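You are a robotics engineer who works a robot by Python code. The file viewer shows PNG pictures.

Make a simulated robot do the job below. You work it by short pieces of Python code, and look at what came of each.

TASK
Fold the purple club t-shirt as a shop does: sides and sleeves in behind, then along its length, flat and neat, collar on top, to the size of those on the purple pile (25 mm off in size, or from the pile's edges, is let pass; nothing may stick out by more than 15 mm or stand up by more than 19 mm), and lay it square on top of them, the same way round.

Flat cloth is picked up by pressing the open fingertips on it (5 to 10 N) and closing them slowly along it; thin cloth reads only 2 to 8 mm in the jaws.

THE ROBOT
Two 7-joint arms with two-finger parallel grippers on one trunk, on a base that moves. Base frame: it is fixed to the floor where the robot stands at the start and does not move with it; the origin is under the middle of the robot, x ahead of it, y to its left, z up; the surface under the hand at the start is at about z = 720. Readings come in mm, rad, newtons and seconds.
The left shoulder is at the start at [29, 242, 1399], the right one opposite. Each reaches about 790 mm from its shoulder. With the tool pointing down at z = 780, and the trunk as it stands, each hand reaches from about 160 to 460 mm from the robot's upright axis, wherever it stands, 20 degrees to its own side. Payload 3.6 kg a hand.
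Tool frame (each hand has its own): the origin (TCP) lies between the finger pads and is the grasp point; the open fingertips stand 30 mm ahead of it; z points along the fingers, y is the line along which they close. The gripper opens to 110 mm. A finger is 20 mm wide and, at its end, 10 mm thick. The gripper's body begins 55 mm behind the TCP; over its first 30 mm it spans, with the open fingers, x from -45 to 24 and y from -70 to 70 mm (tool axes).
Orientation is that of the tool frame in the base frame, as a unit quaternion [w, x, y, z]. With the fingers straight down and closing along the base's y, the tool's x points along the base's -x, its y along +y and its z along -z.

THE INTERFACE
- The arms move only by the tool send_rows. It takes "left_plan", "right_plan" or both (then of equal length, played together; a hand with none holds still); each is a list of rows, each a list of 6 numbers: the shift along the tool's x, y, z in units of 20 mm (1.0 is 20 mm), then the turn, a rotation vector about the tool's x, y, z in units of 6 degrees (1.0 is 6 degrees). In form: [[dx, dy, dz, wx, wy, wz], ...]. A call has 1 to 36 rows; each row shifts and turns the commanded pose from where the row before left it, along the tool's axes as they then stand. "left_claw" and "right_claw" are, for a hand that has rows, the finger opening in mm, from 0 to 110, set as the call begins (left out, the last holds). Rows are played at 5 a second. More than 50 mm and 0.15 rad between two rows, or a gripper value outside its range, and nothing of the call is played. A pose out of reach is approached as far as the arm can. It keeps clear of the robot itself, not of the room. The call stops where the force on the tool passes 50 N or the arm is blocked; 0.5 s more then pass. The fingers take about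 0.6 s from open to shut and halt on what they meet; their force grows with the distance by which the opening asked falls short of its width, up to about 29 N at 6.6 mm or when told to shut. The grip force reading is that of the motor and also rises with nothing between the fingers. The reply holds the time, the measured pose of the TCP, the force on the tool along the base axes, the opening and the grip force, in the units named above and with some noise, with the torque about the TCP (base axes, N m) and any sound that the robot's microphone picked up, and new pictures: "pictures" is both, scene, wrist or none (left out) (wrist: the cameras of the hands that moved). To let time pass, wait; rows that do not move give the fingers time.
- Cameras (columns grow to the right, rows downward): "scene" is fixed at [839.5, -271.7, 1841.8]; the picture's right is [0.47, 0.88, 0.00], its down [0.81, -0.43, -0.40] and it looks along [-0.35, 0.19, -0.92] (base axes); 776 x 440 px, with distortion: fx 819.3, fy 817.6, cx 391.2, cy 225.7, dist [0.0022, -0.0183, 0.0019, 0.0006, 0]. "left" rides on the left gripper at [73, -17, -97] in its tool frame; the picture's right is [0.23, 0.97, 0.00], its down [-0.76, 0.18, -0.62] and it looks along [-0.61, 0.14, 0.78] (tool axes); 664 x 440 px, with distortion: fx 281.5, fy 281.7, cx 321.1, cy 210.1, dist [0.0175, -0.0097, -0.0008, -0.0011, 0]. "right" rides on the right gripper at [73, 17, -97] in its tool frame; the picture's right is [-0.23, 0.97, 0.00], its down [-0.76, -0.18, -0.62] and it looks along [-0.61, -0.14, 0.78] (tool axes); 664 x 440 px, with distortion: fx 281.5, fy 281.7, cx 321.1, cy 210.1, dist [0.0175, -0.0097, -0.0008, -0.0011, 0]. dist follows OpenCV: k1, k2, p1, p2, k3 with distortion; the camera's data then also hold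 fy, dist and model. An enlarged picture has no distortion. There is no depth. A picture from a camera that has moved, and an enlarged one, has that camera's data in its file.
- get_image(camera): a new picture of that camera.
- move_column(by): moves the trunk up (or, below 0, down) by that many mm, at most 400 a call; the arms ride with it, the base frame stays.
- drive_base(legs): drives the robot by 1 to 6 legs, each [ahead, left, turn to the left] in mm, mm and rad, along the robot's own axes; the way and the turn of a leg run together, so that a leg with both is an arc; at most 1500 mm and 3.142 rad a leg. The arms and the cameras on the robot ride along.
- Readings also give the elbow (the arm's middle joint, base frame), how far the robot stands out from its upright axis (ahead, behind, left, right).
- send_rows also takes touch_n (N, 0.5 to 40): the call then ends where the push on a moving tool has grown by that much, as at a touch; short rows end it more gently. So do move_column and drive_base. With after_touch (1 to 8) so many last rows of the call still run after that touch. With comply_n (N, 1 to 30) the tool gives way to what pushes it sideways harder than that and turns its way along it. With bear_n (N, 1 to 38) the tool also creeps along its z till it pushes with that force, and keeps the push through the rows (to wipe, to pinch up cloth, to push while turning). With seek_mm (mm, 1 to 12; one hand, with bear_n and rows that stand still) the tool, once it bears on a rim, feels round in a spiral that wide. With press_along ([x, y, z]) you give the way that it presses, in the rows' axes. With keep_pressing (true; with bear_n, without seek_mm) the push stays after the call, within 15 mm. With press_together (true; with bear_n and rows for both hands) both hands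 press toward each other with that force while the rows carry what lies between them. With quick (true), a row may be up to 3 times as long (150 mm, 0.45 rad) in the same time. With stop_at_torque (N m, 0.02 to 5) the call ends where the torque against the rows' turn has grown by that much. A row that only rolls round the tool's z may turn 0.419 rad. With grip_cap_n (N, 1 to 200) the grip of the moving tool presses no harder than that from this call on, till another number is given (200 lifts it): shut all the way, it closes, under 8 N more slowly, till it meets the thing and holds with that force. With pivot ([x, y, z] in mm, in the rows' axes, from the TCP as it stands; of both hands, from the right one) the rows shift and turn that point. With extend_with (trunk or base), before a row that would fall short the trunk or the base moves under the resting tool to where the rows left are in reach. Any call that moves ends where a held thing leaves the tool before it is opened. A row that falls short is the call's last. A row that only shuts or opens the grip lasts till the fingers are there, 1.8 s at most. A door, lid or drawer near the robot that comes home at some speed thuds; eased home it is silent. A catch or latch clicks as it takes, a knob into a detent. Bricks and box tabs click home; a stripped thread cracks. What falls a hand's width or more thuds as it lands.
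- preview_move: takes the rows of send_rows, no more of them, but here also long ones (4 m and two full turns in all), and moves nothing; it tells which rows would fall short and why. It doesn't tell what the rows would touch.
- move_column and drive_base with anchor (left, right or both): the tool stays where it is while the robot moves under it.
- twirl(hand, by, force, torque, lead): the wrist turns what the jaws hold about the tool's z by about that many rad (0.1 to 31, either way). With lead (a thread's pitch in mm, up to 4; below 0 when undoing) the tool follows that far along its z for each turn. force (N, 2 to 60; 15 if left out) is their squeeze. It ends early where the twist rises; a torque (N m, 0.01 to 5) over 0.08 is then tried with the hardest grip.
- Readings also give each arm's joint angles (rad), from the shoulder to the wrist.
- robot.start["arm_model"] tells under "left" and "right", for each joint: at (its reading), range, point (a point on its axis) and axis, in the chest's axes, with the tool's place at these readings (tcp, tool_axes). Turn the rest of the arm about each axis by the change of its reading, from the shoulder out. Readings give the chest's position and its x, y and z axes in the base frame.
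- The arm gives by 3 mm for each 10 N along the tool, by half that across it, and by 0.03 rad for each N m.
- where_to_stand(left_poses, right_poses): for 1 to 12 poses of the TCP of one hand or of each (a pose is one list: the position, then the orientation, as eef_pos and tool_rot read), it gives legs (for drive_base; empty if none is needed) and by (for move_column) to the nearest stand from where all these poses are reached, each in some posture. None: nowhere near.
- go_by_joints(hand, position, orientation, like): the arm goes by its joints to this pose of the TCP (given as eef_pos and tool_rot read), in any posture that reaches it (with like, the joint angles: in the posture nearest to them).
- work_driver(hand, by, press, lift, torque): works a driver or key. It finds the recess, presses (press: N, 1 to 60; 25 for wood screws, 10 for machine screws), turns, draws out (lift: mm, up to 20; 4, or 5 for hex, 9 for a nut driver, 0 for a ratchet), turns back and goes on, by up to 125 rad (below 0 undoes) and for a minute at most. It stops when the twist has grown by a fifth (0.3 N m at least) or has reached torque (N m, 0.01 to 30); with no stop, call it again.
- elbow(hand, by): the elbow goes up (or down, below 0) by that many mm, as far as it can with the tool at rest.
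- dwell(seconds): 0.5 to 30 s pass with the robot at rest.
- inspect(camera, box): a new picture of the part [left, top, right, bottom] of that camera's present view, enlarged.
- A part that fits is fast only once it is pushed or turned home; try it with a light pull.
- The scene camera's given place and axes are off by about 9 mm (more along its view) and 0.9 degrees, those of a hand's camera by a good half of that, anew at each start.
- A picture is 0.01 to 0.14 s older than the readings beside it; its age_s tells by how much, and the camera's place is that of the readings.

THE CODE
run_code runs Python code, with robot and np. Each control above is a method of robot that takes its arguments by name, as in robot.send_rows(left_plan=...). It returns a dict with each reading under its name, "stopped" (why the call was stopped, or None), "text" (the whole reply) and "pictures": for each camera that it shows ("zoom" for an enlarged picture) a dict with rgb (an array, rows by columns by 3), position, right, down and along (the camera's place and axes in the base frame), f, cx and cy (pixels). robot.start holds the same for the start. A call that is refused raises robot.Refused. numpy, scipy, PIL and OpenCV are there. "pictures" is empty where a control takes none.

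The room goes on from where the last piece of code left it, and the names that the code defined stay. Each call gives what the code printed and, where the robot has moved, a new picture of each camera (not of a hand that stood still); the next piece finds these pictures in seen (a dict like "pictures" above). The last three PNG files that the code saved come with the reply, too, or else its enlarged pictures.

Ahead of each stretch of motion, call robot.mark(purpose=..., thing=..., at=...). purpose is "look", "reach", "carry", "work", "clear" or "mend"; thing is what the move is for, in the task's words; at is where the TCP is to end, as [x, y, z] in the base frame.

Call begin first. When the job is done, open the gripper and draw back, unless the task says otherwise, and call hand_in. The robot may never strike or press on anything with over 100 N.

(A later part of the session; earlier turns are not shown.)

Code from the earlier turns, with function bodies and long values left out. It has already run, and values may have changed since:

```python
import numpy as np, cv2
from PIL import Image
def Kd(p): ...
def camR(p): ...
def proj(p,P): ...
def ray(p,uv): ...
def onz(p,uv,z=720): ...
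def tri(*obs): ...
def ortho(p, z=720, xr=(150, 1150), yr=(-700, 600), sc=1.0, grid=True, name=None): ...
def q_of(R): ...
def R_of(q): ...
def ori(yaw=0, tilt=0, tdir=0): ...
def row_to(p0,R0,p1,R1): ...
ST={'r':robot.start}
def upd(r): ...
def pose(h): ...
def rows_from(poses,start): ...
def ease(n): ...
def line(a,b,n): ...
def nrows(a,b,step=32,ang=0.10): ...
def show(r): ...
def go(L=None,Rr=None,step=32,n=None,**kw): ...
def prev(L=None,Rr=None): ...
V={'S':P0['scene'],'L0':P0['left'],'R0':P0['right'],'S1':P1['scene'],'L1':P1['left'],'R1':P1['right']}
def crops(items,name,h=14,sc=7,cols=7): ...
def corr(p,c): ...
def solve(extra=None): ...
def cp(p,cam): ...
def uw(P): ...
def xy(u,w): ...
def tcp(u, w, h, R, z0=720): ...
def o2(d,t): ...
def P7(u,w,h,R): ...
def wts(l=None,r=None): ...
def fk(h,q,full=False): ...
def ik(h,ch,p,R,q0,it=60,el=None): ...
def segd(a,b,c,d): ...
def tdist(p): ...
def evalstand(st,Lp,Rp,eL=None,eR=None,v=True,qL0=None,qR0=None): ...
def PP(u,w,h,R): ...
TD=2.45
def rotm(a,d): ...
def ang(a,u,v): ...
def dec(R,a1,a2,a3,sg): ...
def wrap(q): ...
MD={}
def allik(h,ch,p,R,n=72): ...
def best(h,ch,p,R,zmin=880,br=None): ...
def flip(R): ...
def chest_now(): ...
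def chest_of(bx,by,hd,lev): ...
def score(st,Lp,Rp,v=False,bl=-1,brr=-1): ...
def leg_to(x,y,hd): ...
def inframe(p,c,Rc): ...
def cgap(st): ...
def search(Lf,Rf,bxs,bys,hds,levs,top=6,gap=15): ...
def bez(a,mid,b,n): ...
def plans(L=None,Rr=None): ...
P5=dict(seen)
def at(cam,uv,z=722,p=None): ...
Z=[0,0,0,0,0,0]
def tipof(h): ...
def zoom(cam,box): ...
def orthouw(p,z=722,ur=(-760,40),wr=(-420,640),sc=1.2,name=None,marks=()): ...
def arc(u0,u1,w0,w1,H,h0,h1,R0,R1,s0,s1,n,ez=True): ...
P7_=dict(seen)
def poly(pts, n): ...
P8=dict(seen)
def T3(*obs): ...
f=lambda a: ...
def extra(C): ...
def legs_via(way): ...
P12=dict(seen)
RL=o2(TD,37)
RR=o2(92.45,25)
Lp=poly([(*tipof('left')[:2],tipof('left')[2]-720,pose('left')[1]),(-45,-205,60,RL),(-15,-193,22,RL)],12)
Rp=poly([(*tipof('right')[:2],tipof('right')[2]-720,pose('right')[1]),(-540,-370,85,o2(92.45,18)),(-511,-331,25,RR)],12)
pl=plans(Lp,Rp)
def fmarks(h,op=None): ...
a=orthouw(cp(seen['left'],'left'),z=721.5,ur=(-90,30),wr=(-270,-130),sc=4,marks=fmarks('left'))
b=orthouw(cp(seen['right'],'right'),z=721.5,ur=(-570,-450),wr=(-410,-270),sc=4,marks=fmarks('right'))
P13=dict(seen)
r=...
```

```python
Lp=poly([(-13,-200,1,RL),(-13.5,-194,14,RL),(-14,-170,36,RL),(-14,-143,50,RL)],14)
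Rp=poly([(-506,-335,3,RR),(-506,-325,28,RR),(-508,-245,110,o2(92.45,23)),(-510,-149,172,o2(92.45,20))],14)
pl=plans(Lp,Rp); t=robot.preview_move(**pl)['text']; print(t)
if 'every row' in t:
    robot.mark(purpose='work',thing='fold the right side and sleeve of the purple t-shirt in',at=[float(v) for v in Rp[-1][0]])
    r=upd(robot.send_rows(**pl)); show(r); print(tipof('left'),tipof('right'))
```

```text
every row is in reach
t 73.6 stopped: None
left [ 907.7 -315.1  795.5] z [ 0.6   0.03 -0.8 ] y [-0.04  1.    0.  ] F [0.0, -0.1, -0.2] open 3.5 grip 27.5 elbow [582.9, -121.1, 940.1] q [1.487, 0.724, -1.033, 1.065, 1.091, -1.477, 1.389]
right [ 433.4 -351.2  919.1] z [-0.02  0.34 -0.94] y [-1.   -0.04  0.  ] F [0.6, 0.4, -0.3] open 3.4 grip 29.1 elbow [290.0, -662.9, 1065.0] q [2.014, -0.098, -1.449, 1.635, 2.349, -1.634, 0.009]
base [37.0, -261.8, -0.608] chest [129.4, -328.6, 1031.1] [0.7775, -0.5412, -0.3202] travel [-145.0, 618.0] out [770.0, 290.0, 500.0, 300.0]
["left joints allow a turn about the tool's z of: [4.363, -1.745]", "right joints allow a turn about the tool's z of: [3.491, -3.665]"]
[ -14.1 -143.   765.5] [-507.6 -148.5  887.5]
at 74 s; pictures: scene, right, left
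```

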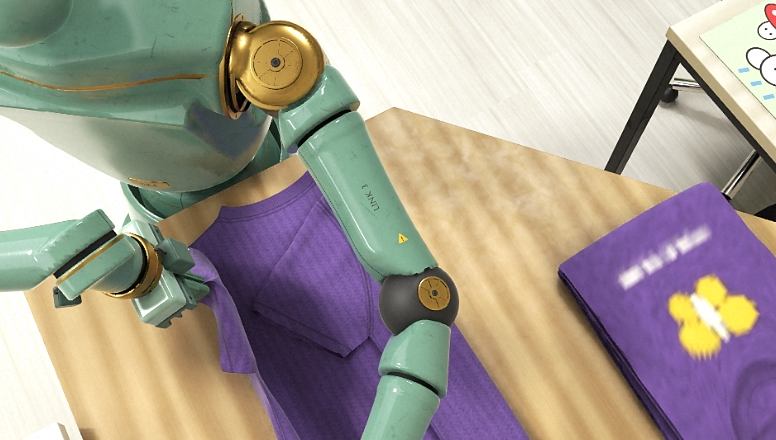

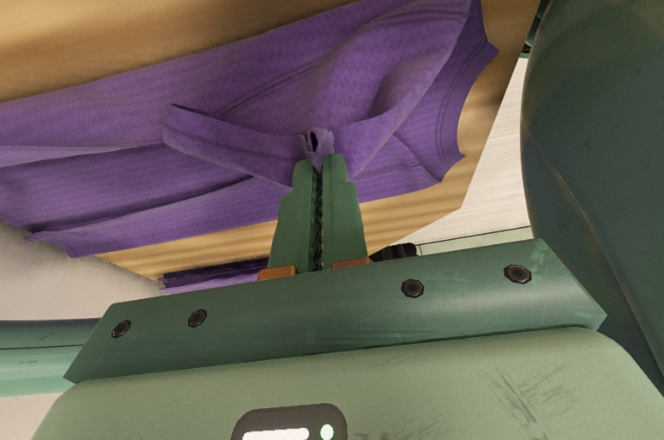

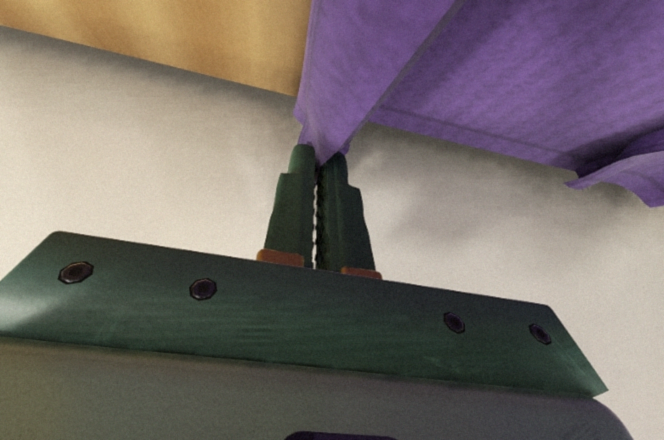

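```python
print('foot',[at('right',p,727) for p in ((0,103),(150,62),(260,35),(330,10))],at('left',(297,97),727))
lg=legs_via([(32,-150,-35)])
r=upd(robot.drive_base(legs=lg,anchor='both')); show(r); print(tipof('left'),tipof('right'))
```

```text
foot [array([[-203.9, -156.2]]), array([[-365.1, -153.6]]), array([[-467.7, -149.9]]), array([[-529.6, -153.2]])] [[  -2.4 -157.8]]
chest gaps [23, 24, 24, 24, 24, 24, 24, 24, 24, 24]
t 76.9 stopped: None
left [ 908.1 -316.6  795.1] z [ 0.6   0.02 -0.8 ] y [-0.04  1.    0.  ] F [-0.3, 0.0, 0.1] open 3.5 grip 27.6 elbow [563.0, -147.0, 965.9] q [1.655, 0.302, -1.066, 0.482, 0.967, -1.316, 1.26]
right [ 433.7 -352.6  919.1] z [-0.02  0.34 -0.94] y [-1.   -0.04  0.  ] F [0.7, 0.1, -0.3] open 3.4 grip 28.9 elbow [241.0, -626.1, 1054.0] q [1.976, 0.173, -1.429, 1.693, 2.426, -1.742, -0.148]
base [26.3, -153.9, -0.609] chest [124.7, -218.5, 1031.3] [0.776, -0.5435, -0.3201] travel [-145.0, 618.0] out [840.0, 320.0, 410.0, 320.0]
[ -13.8 -144.5  765.1] [-507.4 -150.   887.5]
at 77 s; pictures: scene
```

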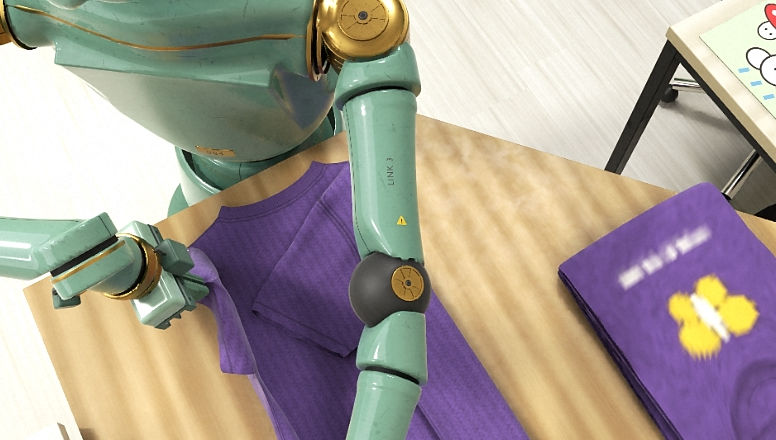

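```python
Lp=poly([(-14,-144.5,45,RL),(-14,-94,13,RL)],16)
Rp=poly([(-507.5,-150,167,o2(92.45,20)),(-511,-4,17,o2(92.45,22))],16)
pl=plans(Lp,Rp); t=robot.preview_move(**pl)['text']; print(t)
if 'every row' in t:
    r=upd(robot.send_rows(**pl)); show(r); print(tipof('left'),tipof('right'))
zs=zoom('scene',[150,130,560,440])
orthouw(zs,z=727,ur=(-740,-100),wr=(-250,250),sc=1.8,name='o.png',marks=[[(-700,-140),(0,-140)]])
zl=zoom('left',[100,0,664,260]); orthouw(zl,z=727,ur=(-200,40),wr=(-250,250),sc=1.8,name='o2.png',marks=[[(-700,-140),(0,-140)]])
```

```text
every row is in reach
t 80.8 stopped: None
left [ 905.8 -266.2  763.6] z [ 0.6   0.03 -0.8 ] y [-0.05  1.    0.  ] F [0.0, -0.4, 0.5] open 3.7 grip 27.4 elbow [572.8, -82.1, 933.1] q [1.515, 0.501, -1.042, 0.784, 0.97, -1.365, 1.351]
right [ 423.7 -208.4  768.9] z [-0.02  0.38 -0.93] y [-1.   -0.04  0.  ] F [0.8, -0.1, 0.2] open 3.4 grip 28.7 elbow [287.2, -533.1, 952.1] q [1.658, -0.155, -1.62, 1.616, 1.927, -1.452, -0.056]
base [26.3, -154.1, -0.609] chest [124.8, -218.6, 1031.3] [0.776, -0.5435, -0.3201] travel [-145.0, 618.0] out [810.0, 320.0, 450.0, 300.0]
["left joints allow a turn about the tool's z of: [4.363, -1.745]", "right joints allow a turn about the tool's z of: [3.665, -3.142]"]
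[-13.9 -93.9 733.6] [-511.2   -4.4  737.3]
at 81 s; pictures: scene, right, left, o.png, o2.png
```

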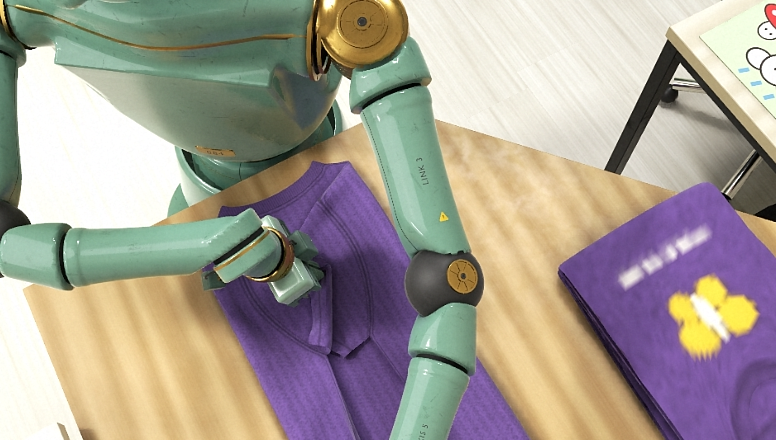

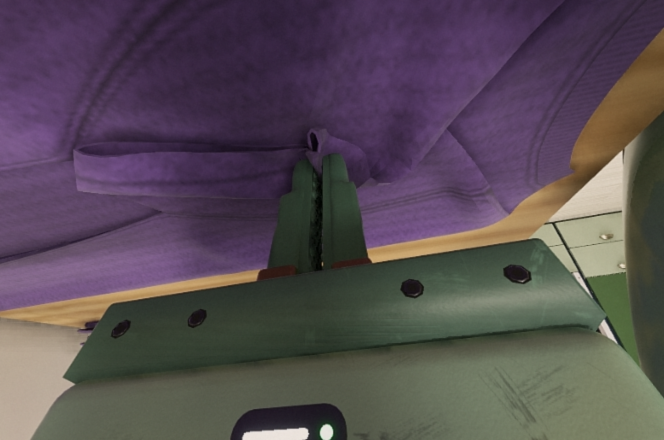

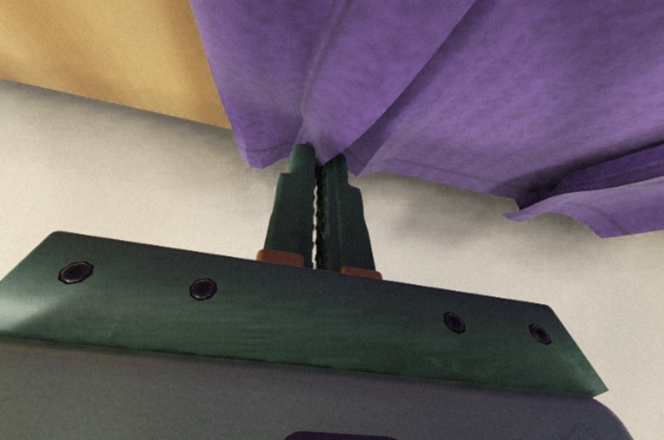

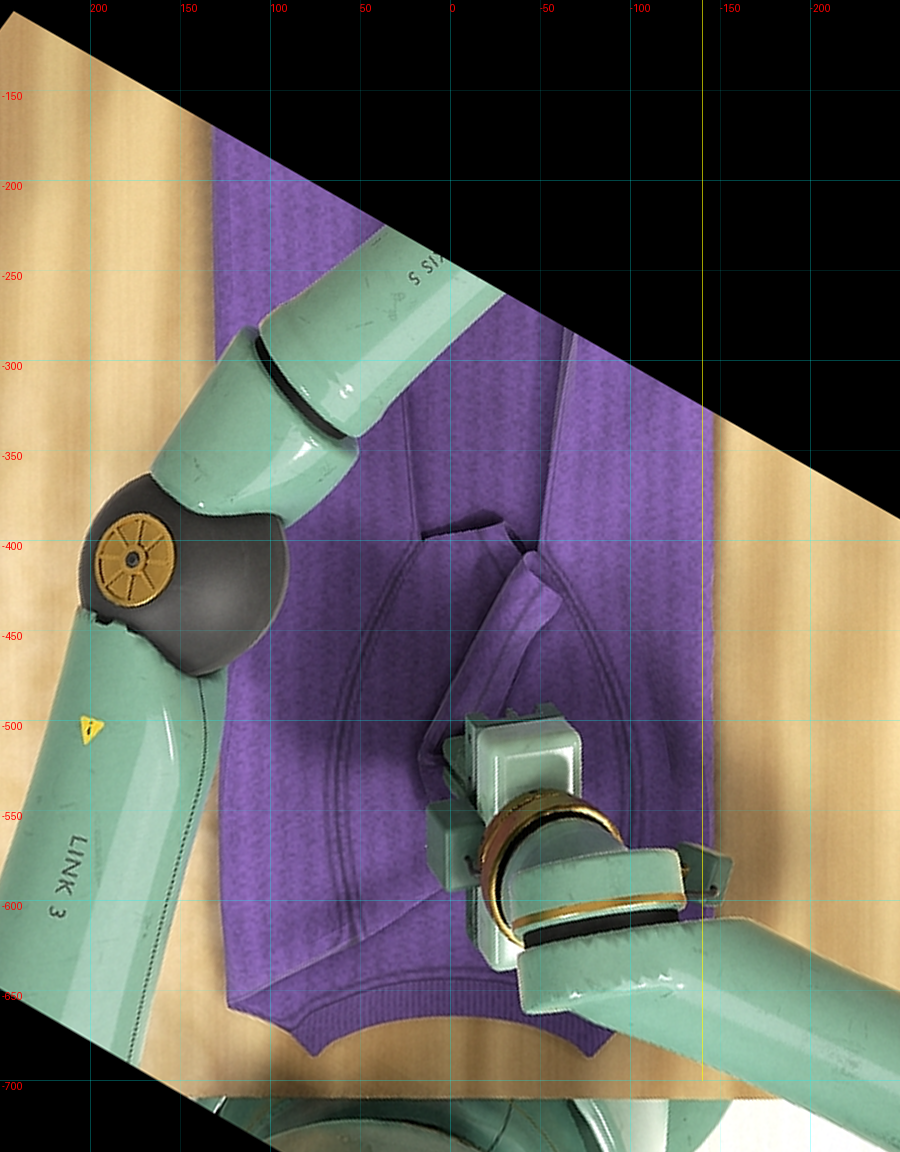

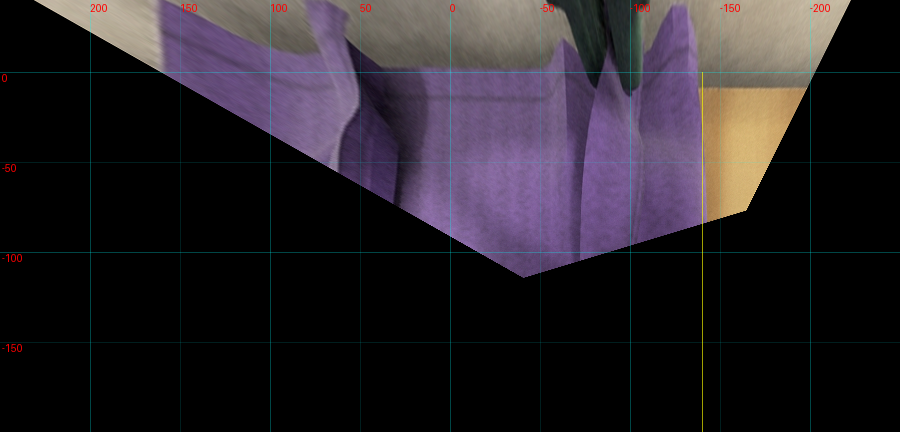

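```python
Lp=poly([(-14,-94,13,RL),(-14,-88,13,RL)],4)+poly([(-14,-88,13,RL),(-20,-88,34,RL),(-30,-112,42,RL)],5)
Rp=poly([(-511,-4,17,o2(92.45,22)),(-511,6,18,o2(92.45,22))],4)+poly([(-511,6,18,o2(92.45,22)),(-507,4,42,o2(92.45,18)),(-495,-55,52,o2(92.45,10))],5)
pl=plans(Lp,Rp); t=robot.preview_move(**pl)['text']; print(t)
robot.mark(purpose='clear',thing='right side and sleeve of the purple t-shirt',at=[float(v) for v in Rp[-1][0]])
r=upd(robot.send_rows(**pl,left_claw=24,right_claw=55)); show(r); print(tipof('left'),tipof('right'))
zs=zoom('scene',[150,130,560,440])
orthouw(zs,z=735,ur=(-740,-200),wr=(-250,250),sc=1.8,name='o.png',marks=[[(-700,-140),(0,-140)]])
```

```text
every row is in reach
t 83.2 stopped: None
left [ 890.3 -284.5  791.7] z [ 0.6   0.02 -0.8 ] y [-0.04  1.   -0.  ] F [0.2, 0.0, 0.0] open 23.7 grip 0.1 elbow [575.0, -79.2, 935.8] q [1.525, 0.51, -1.016, 0.904, 0.993, -1.503, 1.44]
right [ 442.7 -251.6  803.1] z [-0.01  0.17 -0.98] y [-1.   -0.05  0.  ] F [0.3, 0.0, 0.1] open 55.2 grip 0.0 elbow [295.0, -532.9, 1006.8] q [1.843, -0.173, -1.632, 1.567, 2.091, -1.632, -0.009]
base [26.3, -154.0, -0.609] chest [124.9, -218.5, 1031.3] [0.776, -0.5434, -0.3201] travel [-145.0, 618.0] out [810.0, 320.0, 450.0, 300.0]
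["left joints allow a turn about the tool's z of: [4.538, -2.094]", "right joints allow a turn about the tool's z of: [3.665, -3.491]"]
[ -30.1 -111.7  761.8] [-494.1  -54.4  771.8]
at 83 s; pictures: scene, right, left, o.png
```

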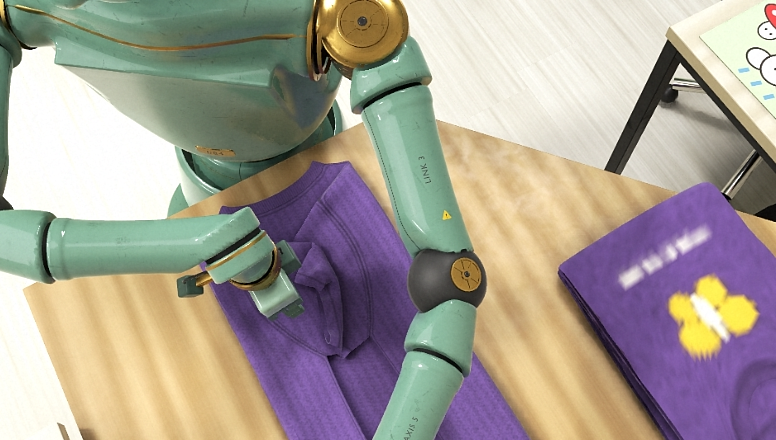

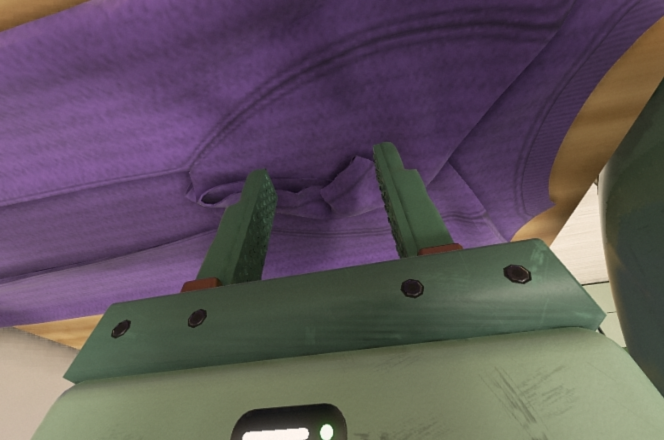

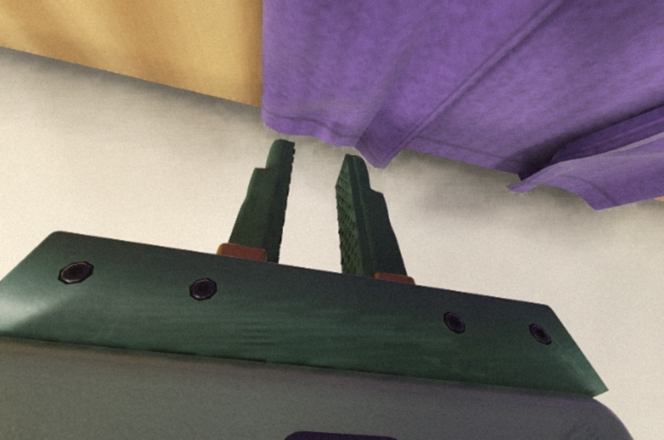

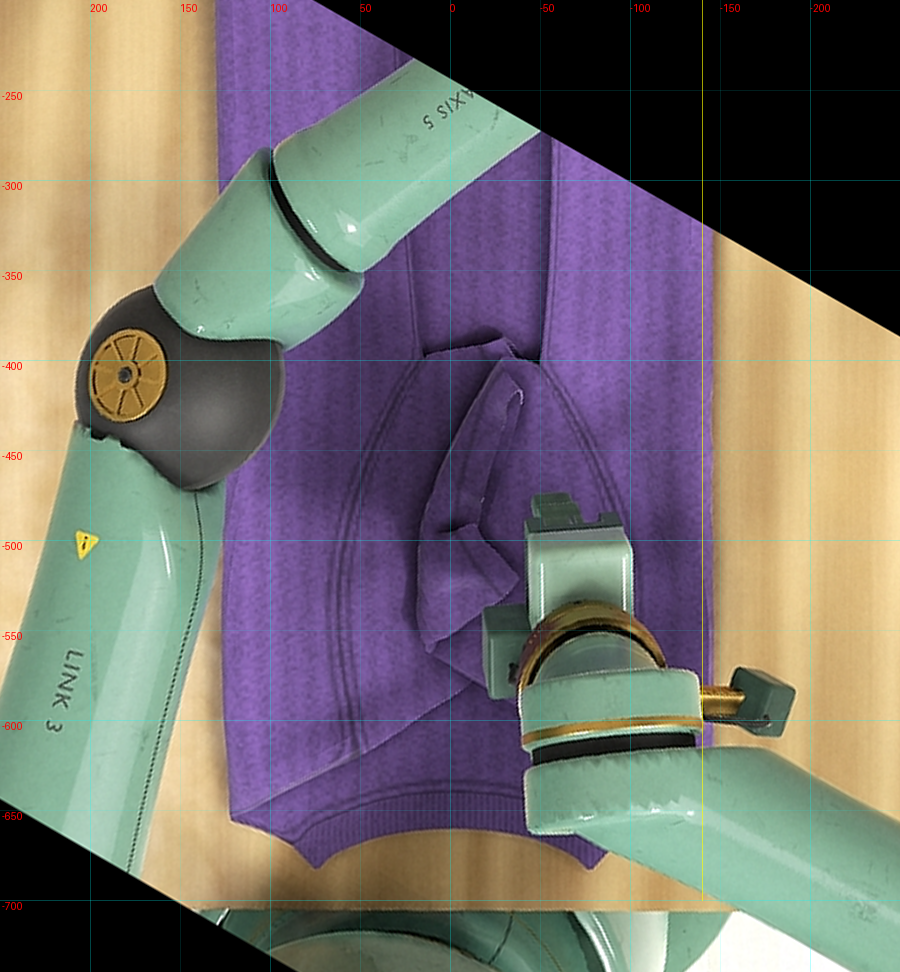

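```python
P14=dict(seen)
V['l14']=zoom('left',[250,60,664,260])
Rp=poly([(-494,-54.4,52,o2(92.45,10)),(-490,-62,34,o2(92.45,12)),(-490,-60,18,o2(92.45,14))],4)+poly([(-490,-60,18,o2(92.45,14)),(-490,0,16,o2(92.45,24)),(-494,68,15.5,o2(92.45,33)),(-497,88,26,o2(92.45,36))],14)
Lp=poly([(-30,-112,42,RL),(-70,-60,80,RL),(-120,20,110,o2(TD,33))],18)
pl=plans(Lp,Rp); t=robot.preview_move(**pl)['text']; print(t)
robot.mark(purpose='work',thing='smooth the right sleeve of the purple t-shirt flat',at=[float(v) for v in Rp[-1][0]])
if 'every row' in t:
    r=upd(robot.send_rows(**pl)); show(r); print(tipof('left'),tipof('right'))
zs=zoom('scene',[150,130,560,440])
orthouw(zs,z=730,ur=(-740,-200),wr=(-250,250),sc=1.8,name='o.png',marks=[[(-700,-140),(0,-140)]])
Image.fromarray(cv2.resize(V['l14']['rgb'],None,fx=1.5,fy=1.5,interpolation=cv2.INTER_CUBIC)).save('l.png')
```

```text
every row is in reach
t 87.6 stopped: None
left [ 797.4 -157.1  861.1] z [ 0.54  0.02 -0.84] y [-0.04  1.    0.  ] F [0.1, -0.1, 0.0] open 23.7 grip 0.1 elbow [560.0, 87.1, 956.0] q [1.393, 1.047, -0.906, 1.724, 1.456, -1.948, 1.777]
right [ 433.2 -122.3  775.5] z [-0.02  0.58 -0.81] y [-1.   -0.04 -0.01] F [0.4, 0.5, -0.2] open 55.2 grip 0.1 elbow [288.9, -483.0, 916.1] q [1.506, -0.3, -1.553, 1.464, 1.848, -1.304, -0.171]
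base [26.3, -154.1, -0.609] chest [124.8, -218.5, 1031.3] [0.776, -0.5435, -0.3201] travel [-145.0, 618.0] out [660.0, 320.0, 580.0, 310.0]
["left joints allow a turn about the tool's z of: [4.712, -1.222]", "right joints allow a turn about the tool's z of: [3.491, -2.793]"]
[-119.3   19.7  830.5] [-497.7   87.5  745.3]
at 88 s; pictures: scene, right, left, o.png, l.png
```

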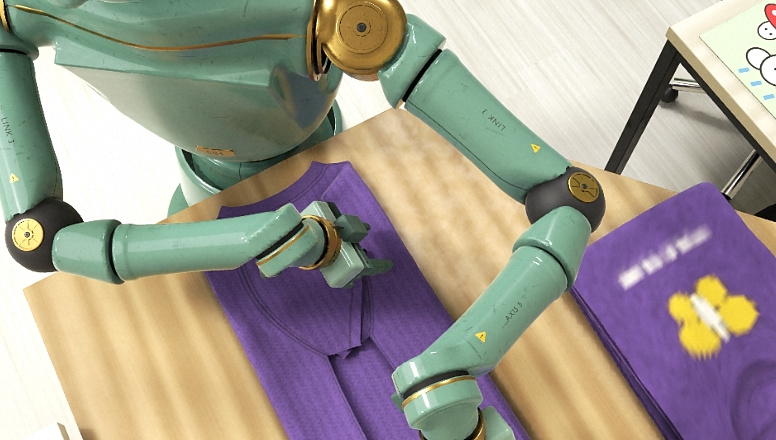

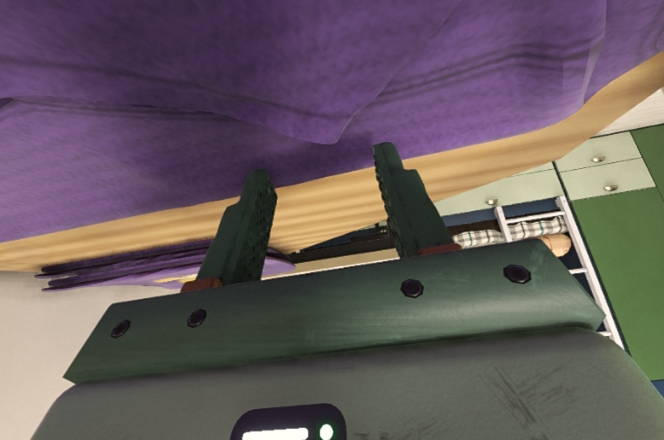

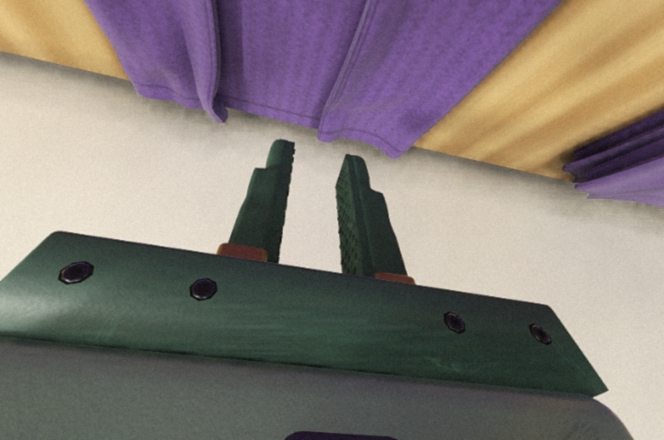

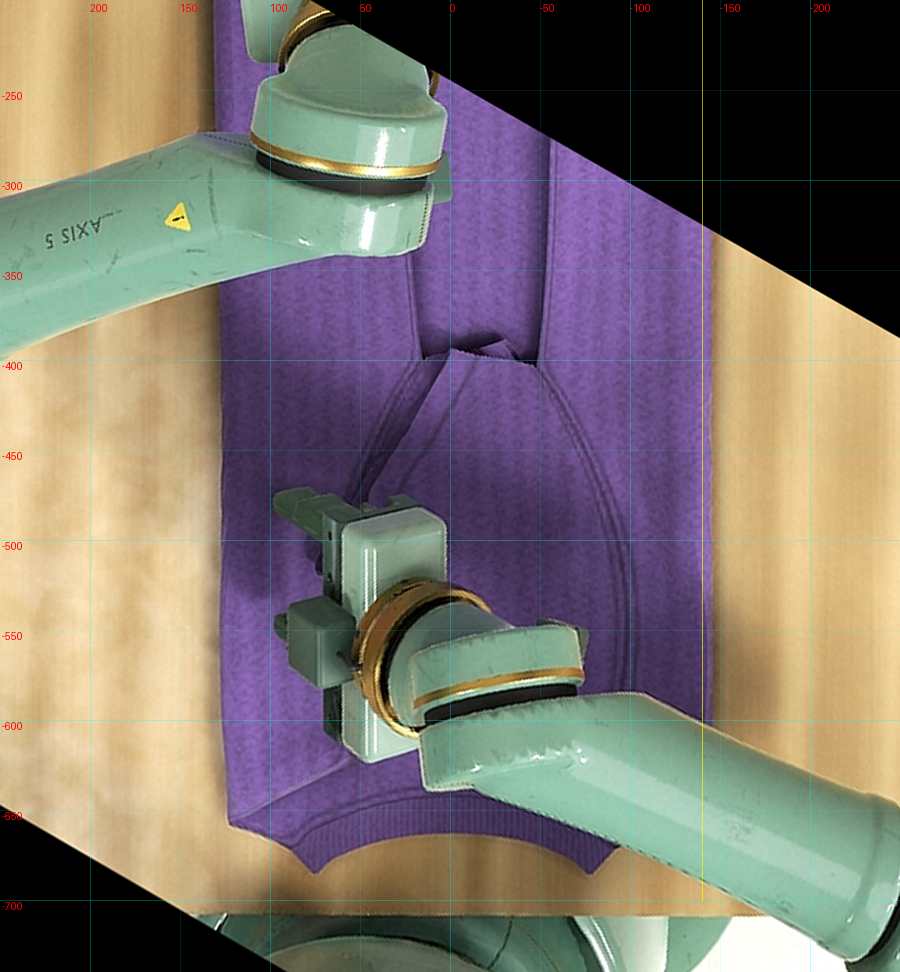

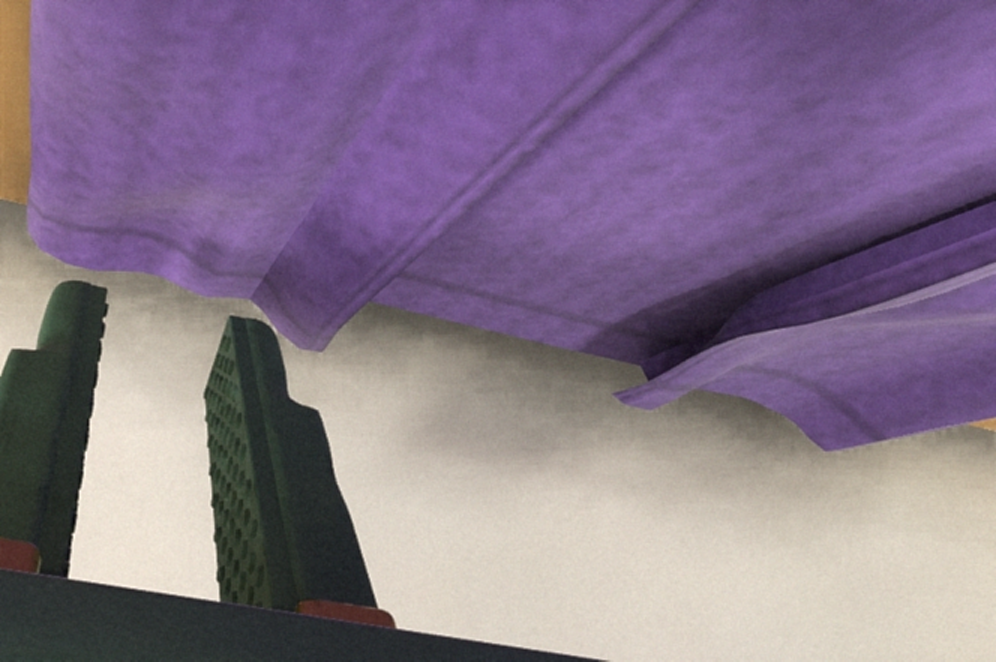

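```python
P15=dict(seen)
V['l15']=zoom('left',[100,20,440,200])
Image.fromarray(cv2.resize(V['l15']['rgb'],None,fx=1.5,fy=1.5,interpolation=cv2.INTER_CUBIC)).save('l.png')
a=cp(P14['left'],'left'); b=cp(P15['left'],'left')
print('R corner',T3((a,(383,168)),(b,(223,123))))
print('L corner',T3((a,(506,186)),(b,(319,139))))
print('L crease top',T3((a,(595,209)),(b,(399,157))))
print('R crease top',T3((a,(272,127)),(b,(140,95))))
orthouw(b,z=727,ur=(-200,40),wr=(-250,340),sc=1.8,name='o2.png')
```

```text
R corner (array([  8.5, -61.2, 742.7]), [[-0.2, 0.4], [0.1, -0.3]])
L corner (array([  9. ,  35. , 736.2]), [[-0.3, 0.5], [0.1, -0.4]])
L crease top (array([ 18.3, 128.9, 732.5]), [[1.0, -1.4], [-0.5, 1.1]])
R crease top (array([   7. , -139. ,  732.6]), [[-0.5, 1.6], [0.3, -1.0]])
at 88 s; pictures: l.png, o2.png
```

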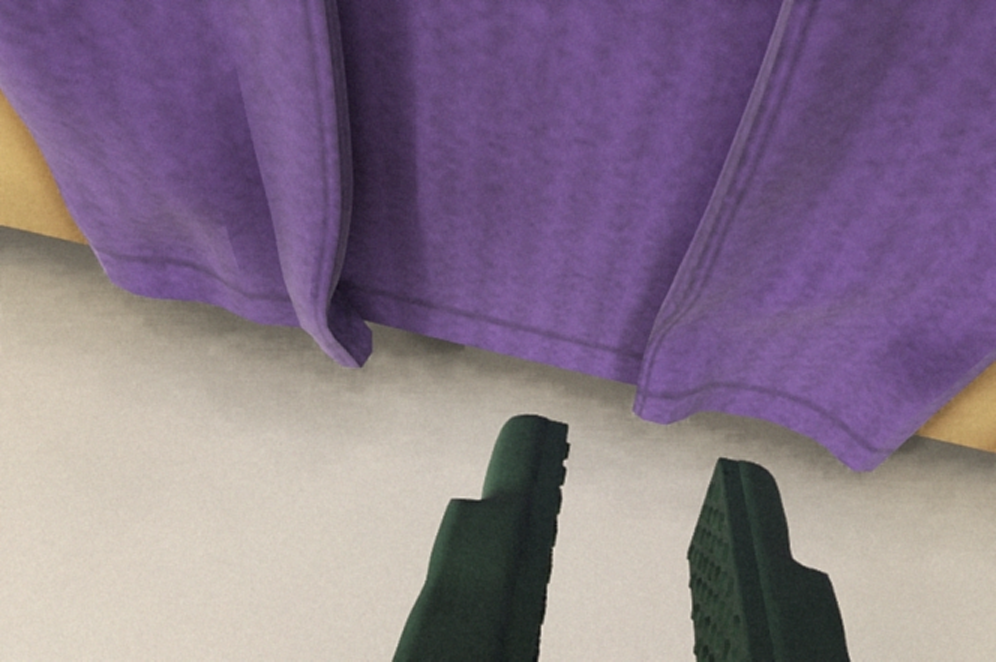

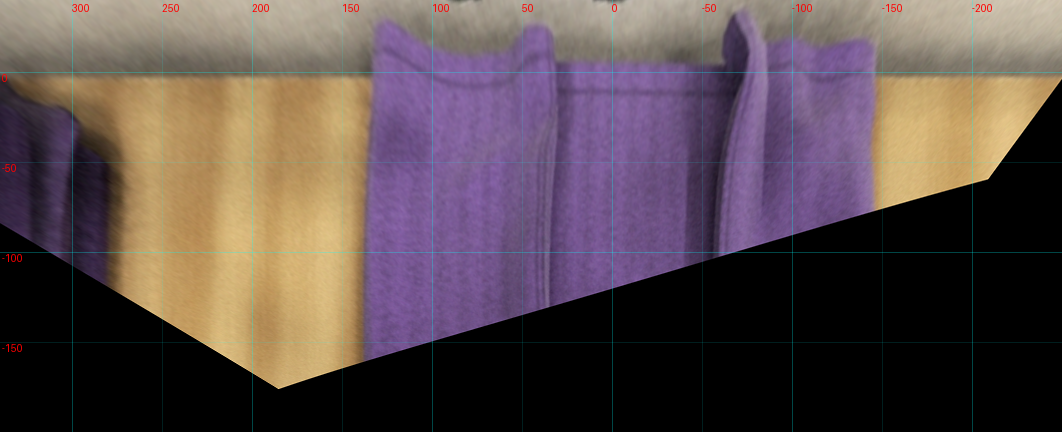

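```python
Lp=poly([(-119.3,19.7,110,o2(TD,33)),(-45,-75,62,RL),(-20,-106,34,RL),(-18,-106,13,RL)],10)+poly([(-18,-106,13,RL),(-18,-70,10,RL),(-20,-32,9,RL),(-35,-15,30,RL),(-150,0,100,o2(TD,30))],16)
Rp=poly([(-497.7,87.5,25,o2(92.45,36)),(-497,85,70,o2(92.45,30)),(-500,-120,115,o2(60,8))],26)
pl=plans(Lp,Rp); t=robot.preview_move(**pl)['text']; print(t)
robot.mark(purpose='work',thing='smooth the right side flap of the purple t-shirt flat',at=[float(v) for v in Lp[-1][0]])
if 'every row' in t:
    r=upd(robot.send_rows(**pl,left_claw=4)); show(r); print(tipof('left'),tipof('right'))
V['l16']=zoom('left',[100,20,480,220])
Image.fromarray(cv2.resize(V['l16']['rgb'],None,fx=1.5,fy=1.5,interpolation=cv2.INTER_CUBIC)).save('l.png')
```

```text
every row is in reach
t 93.2 stopped: None
left [ 768.6 -178.   850.5] z [ 0.5   0.02 -0.86] y [-0.04  1.   -0.  ] F [0.1, -0.4, 0.2] open 4.0 grip 0.0 elbow [562.0, 78.9, 952.1] q [1.393, 1.016, -0.934, 1.784, 1.525, -2.032, 1.904]
right [ 439.  -316.   866.1] z [ 0.07  0.12 -0.99] y [-0.87  0.5  -0.  ] F [0.2, -0.1, 0.1] open 55.2 grip 0.0 elbow [268.9, -581.0, 1074.9] q [2.061, 0.005, -1.634, 1.726, 2.197, -1.611, 0.529]
base [26.3, -154.1, -0.609] chest [124.7, -218.6, 1031.7] [0.7762, -0.5435, -0.3196] travel [-145.0, 618.0] out [650.0, 320.0, 570.0, 300.0]
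["left joints allow a turn about the tool's z of: [4.887, -1.047]", "right joints allow a turn about the tool's z of: [3.142, -4.189]"]
[-1.502e+02 -1.000e-01  8.195e+02] [-498.3 -120.4  835. ]
at 93 s; pictures: scene, right, left, l.png
```

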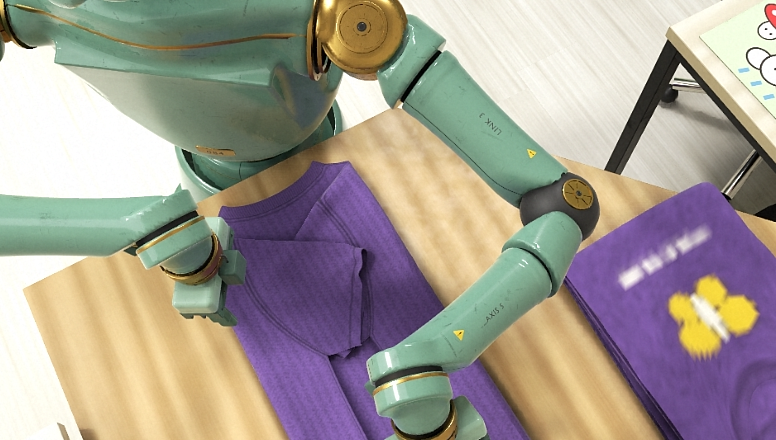

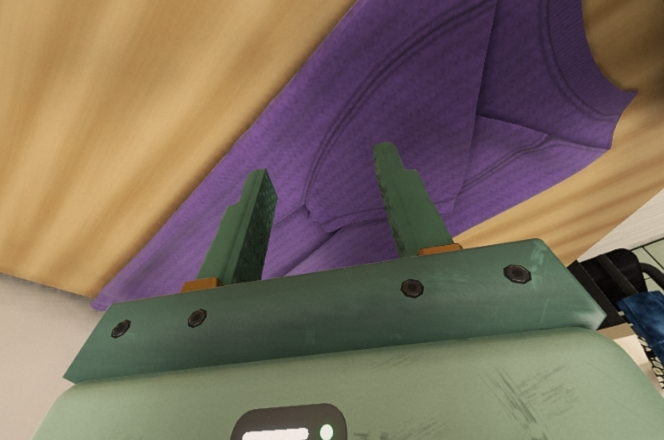

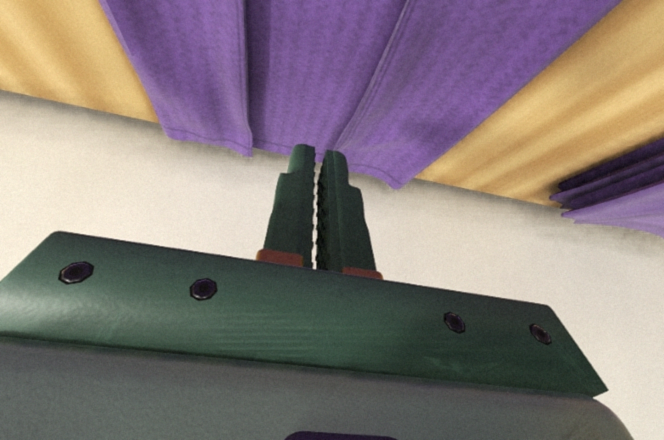

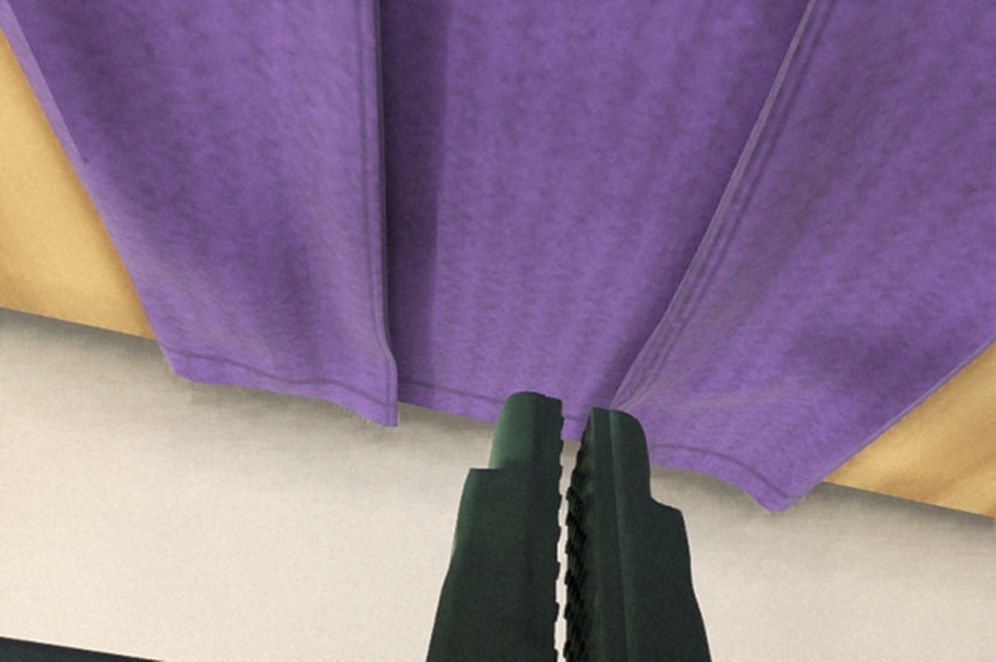

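```python
P16=dict(seen)
def chfr(c,xa):
    xa=np.array(xa,float); ya=np.cross([0,0,1],xa); ya/=np.linalg.norm(ya); return np.array(c,float),np.c_[xa,ya,np.cross(xa,ya)]
views=[(cp(P5['right'],'right'),chfr([194.0,186.3,1098.2],[0.5961,-0.7666,-0.2387]),(612,66)),
(cp(P7_['right'],'right'),chfr([212.1,163.0,1031.0],[0.5814,-0.7478,-0.3206]),(451,133)),
(cp(P13['right'],'right'),chfr([129.3,-328.7,1031.2],[0.7776,-0.5412,-0.3201]),(620,203)),
(cp(P8['right'],'right'),chfr([212.0,163.0,1031.0],[0.5815,-0.7478,-0.3204]),(452,206)),
(cp(P16['scene'],'scene'),chfr([124.7,-218.6,1031.7],[0.7762,-0.5435,-0.3196]),(216,153))]
crops([(str(i),v[0],v[2]) for i,v in enumerate(views)],'c.png',h=56,sc=2,cols=5)
lab,e=tri(*[(inframe(p,*ch),np.array(uv,float)) for p,ch,uv in views[1:]]); print(lab,e)
for lv in (-368,-385,-400):
    c,Rc=chest_of(0,0,0,lv); print(lv,(c+Rc@lab).round(0),(c+Rc@MD['left']['P'][1]).round(0))
for lv in (-368,-390):
  for t in (42,45,48):
    for u in (-60,-50,-40,-30):
        st=(38,-215,2.45,lv); ch=chest_of(*st)
        p,R=PP(u,95,3,o2(TD-12,t)); p2,R2=PP(u,-107,3,o2(TD+12,t))
        print(lv,t,u,round(np.linalg.norm(p-190*R[:,2]-ch[0]-ch[1]@MD['left']['P'][1])),round(np.linalg.norm(p2-190*R2[:,2]-ch[0]-ch[1]@MD['right']['P'][1])),round(cgap(st)),end=' | ')
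    print()
```

```text
[ 145.47810228   -2.14081893 -268.77769109] [array([ 0.2, -0.8]), array([-2.1, -0.4]), array([1.5, 1.1]), array([0.8, 0.3])]
-368 [167.  -2. 730.] [ 131.  242. 1025.]
-385 [168.  -2. 712.] [ 138.  242. 1008.]
-400 [168.  -2. 697.] [144. 242. 993.]
-368 42 -60 587 587 19 | -368 42 -50 597 597 19 | -368 42 -40 606 606 19 | -368 42 -30 616 616 19 | 
-368 45 -60 581 581 19 | -368 45 -50 590 590 19 | -368 45 -40 600 600 19 | -368 45 -30 609 609 19 | 
-368 48 -60 575 575 19 | -368 48 -50 585 585 19 | -368 48 -40 594 594 19 | -368 48 -30 604 604 19 | 
-390 42 -60 574 574 10 | -390 42 -50 584 584 10 | -390 42 -40 594 593 10 | -390 42 -30 603 603 10 | 
-390 45 -60 568 567 10 | -390 45 -50 577 577 10 | -390 45 -40 587 587 10 | -390 45 -30 596 596 10 | 
-390 48 -60 562 561 10 | -390 48 -50 571 571 10 | -390 48 -40 581 581 10 | -390 48 -30 590 590 10 |
at 93 s; pictures: c.png
```

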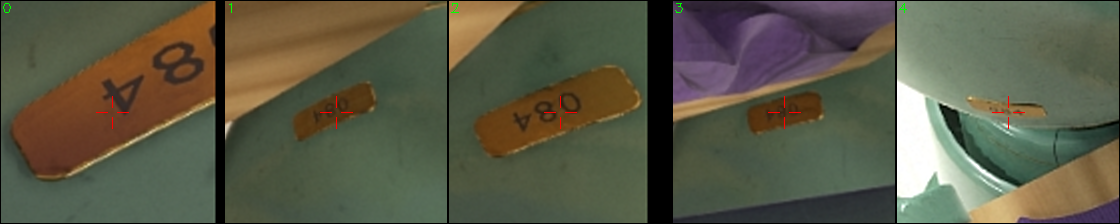

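```python
lg=legs_via([(34,-215,2.45)])
robot.mark(purpose='reach',thing='hem of the purple t-shirt',at=[880,-70,750])
r=upd(robot.drive_base(legs=lg)); show(r)
bx,by,hd=r['robot x, y, heading']; print(cgap((bx,by,np.degrees(hd),-385)))
if cgap((bx,by,np.degrees(hd),-385))>13:
    r=upd(robot.move_column(by=-17)); show(r)
```

```text
chest gaps [31, 32, 32, 32, 31, 30, 29, 27, 25, 23]
t 95.4 stopped: None
left [637.8 214.2 850.5] z [ 0.38  0.32 -0.87] y [-0.64  0.77  0.  ] F [0.3, -0.2, 0.1] open 4.0 grip 0.1 elbow [317.9, 292.1, 952.1] q [1.393, 1.016, -0.934, 1.784, 1.525, -2.032, 1.904]
right [460.  -96.3 866.3] z [-0.02  0.13 -0.99] y [-0.99 -0.14 -0.  ] F [0.2, 0.0, -0.2] open 55.2 grip 0.0 elbow [487.1, -410.0, 1075.9] q [2.061, 0.003, -1.634, 1.726, 2.199, -1.611, 0.529]
base [35.5, -218.0, 0.045] chest [151.7, -210.6, 1031.6] [0.9466, 0.0423, -0.3195] travel [-145.0, 618.0] out [650.0, 310.0, 570.0, 300.0]
14.275216472834217
t 96.3 stopped: None
left [638.1 214.3 833.8] z [ 0.39  0.32 -0.87] y [-0.64  0.77 -0.  ] F [0.3, -0.2, -0.1] open 4.0 grip 0.2 elbow [321.1, 293.9, 932.1] q [1.382, 1.028, -0.895, 1.819, 1.536, -2.056, 1.922]
right [459.7 -96.2 850. ] z [-0.02  0.13 -0.99] y [-0.99 -0.14 -0.  ] F [0.2, 0.4, -0.1] open 55.2 grip 0.1 elbow [492.3, -408.0, 1070.9] q [2.131, 0.0, -1.669, 1.752, 2.21, -1.552, 0.524]
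base [35.5, -217.9, 0.043] chest [159.6, -210.1, 1014.7] [0.939, 0.041, -0.3413] travel [-128.0, 635.0] out [650.0, 310.0, 570.0, 300.0]
at 96 s; pictures: scene, right, left
```

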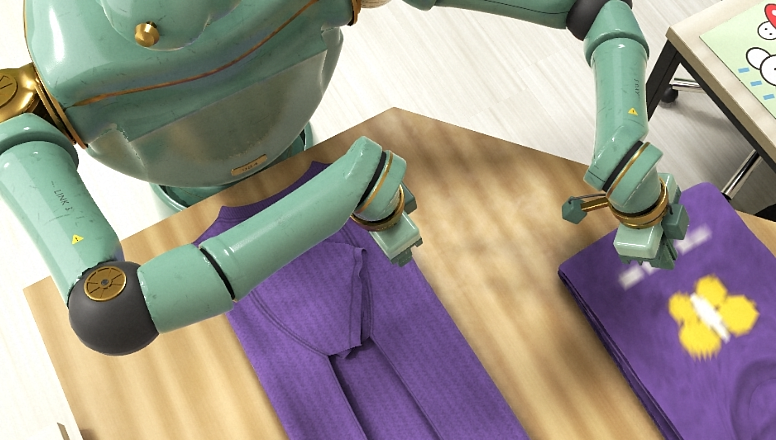

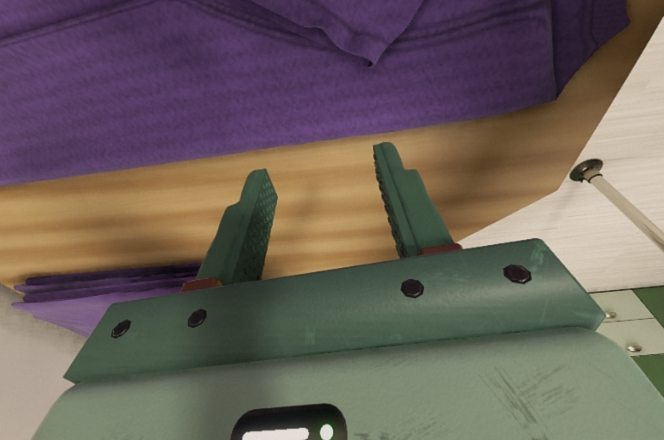

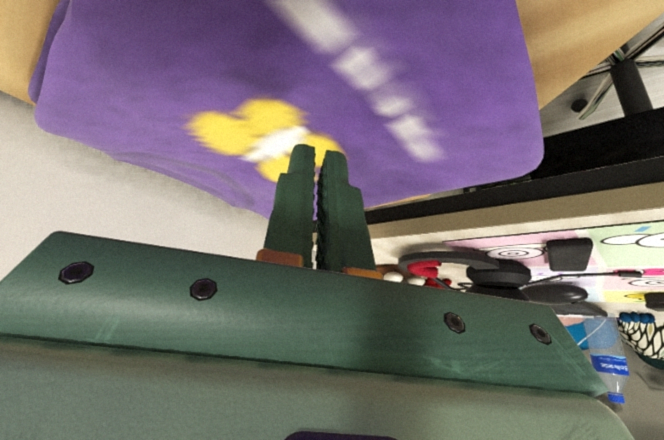

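```python
P17=dict(seen)
RLh=o2(TD-12,47); RRh=o2(TD+12,47)
def here(h):
    t=tipof(h); return (t[0],t[1],t[2]-720,pose(h)[1])
print(here('left')[:3],here('right')[:3])
Lp=poly([here('left'),(-170,210,90,o2(TD,40)),(-45,100,36,RLh)],18)
Rp=poly([here('right'),(-270,-70,95,o2(35,35)),(-45,-110,36,RRh)],18)
for u in (-42,-36,-30):
    print(u,robot.preview_move(**plans(Lp+poly([(-45,100,36,RLh),(u,99,2,RLh),(u-4,79,2,RLh)],5),Rp+poly([(-45,-110,36,RRh),(u,-109,2,RRh),(u-4,-89,2,RRh)],5)))['text'])
```

```text
(np.float64(-266.9), np.float64(406.6), np.float64(82.79999999999995)) (np.float64(-470.7), np.float64(98.9), np.float64(98.89999999999998))
-42 every row is in reach
-36 every row is in reach
-30 every row is in reach
at 96 s; pictures: scene
```

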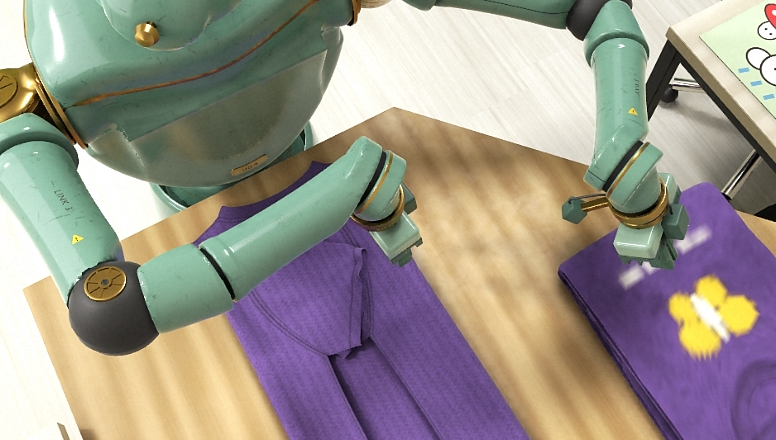

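```python
r=upd(robot.send_rows(**plans(Lp,Rp),left_claw=44,right_claw=44)); show(r); print(tipof('left'),tipof('right'))
a=orthouw(cp(seen['left'],'left'),z=727,ur=(-110,40),wr=(20,170),sc=4,marks=fmarks('left'))
P18={h:robot.get_image(camera=h)['pictures'][h] for h in ('left','right')}
a=orthouw(cp(P18['left'],'left'),z=727,ur=(-110,40),wr=(20,170),sc=4,marks=fmarks('left'))
b=orthouw(cp(P18['right'],'right'),z=727,ur=(-110,40),wr=(-180,-30),sc=4,marks=fmarks('right'))
Image.fromarray(np.hstack([a,b])).save('o.png')
c,Rc=chest_now()
for u in (-36,-30,-25):
    p,R=PP(u,99,2,RLh); p2,R2=PP(u,-109,2,RRh)
    print(u,np.linalg.norm(p-190*R[:,2]-c-Rc@MD['left']['P'][1]),np.linalg.norm(p2-190*R2[:,2]-c-Rc@MD['right']['P'][1]))
```

```text
Traceback (most recent call last):
  File "code65", line 2, in <module>
    r=upd(robot.send_rows(**plans(Lp,Rp),left_claw=44,right_claw=44)); show(r); print(tipof('left'),tipof('right'))
          ~~~~~~~~~~~~~~~^^^^^^^^^^^^^^^^^^^^^^^^^^^^^^^^^^^^^^^^^^^
Refused: row 8 steps farther than a row can; nothing moved
at 96 s; pictures: scene
```

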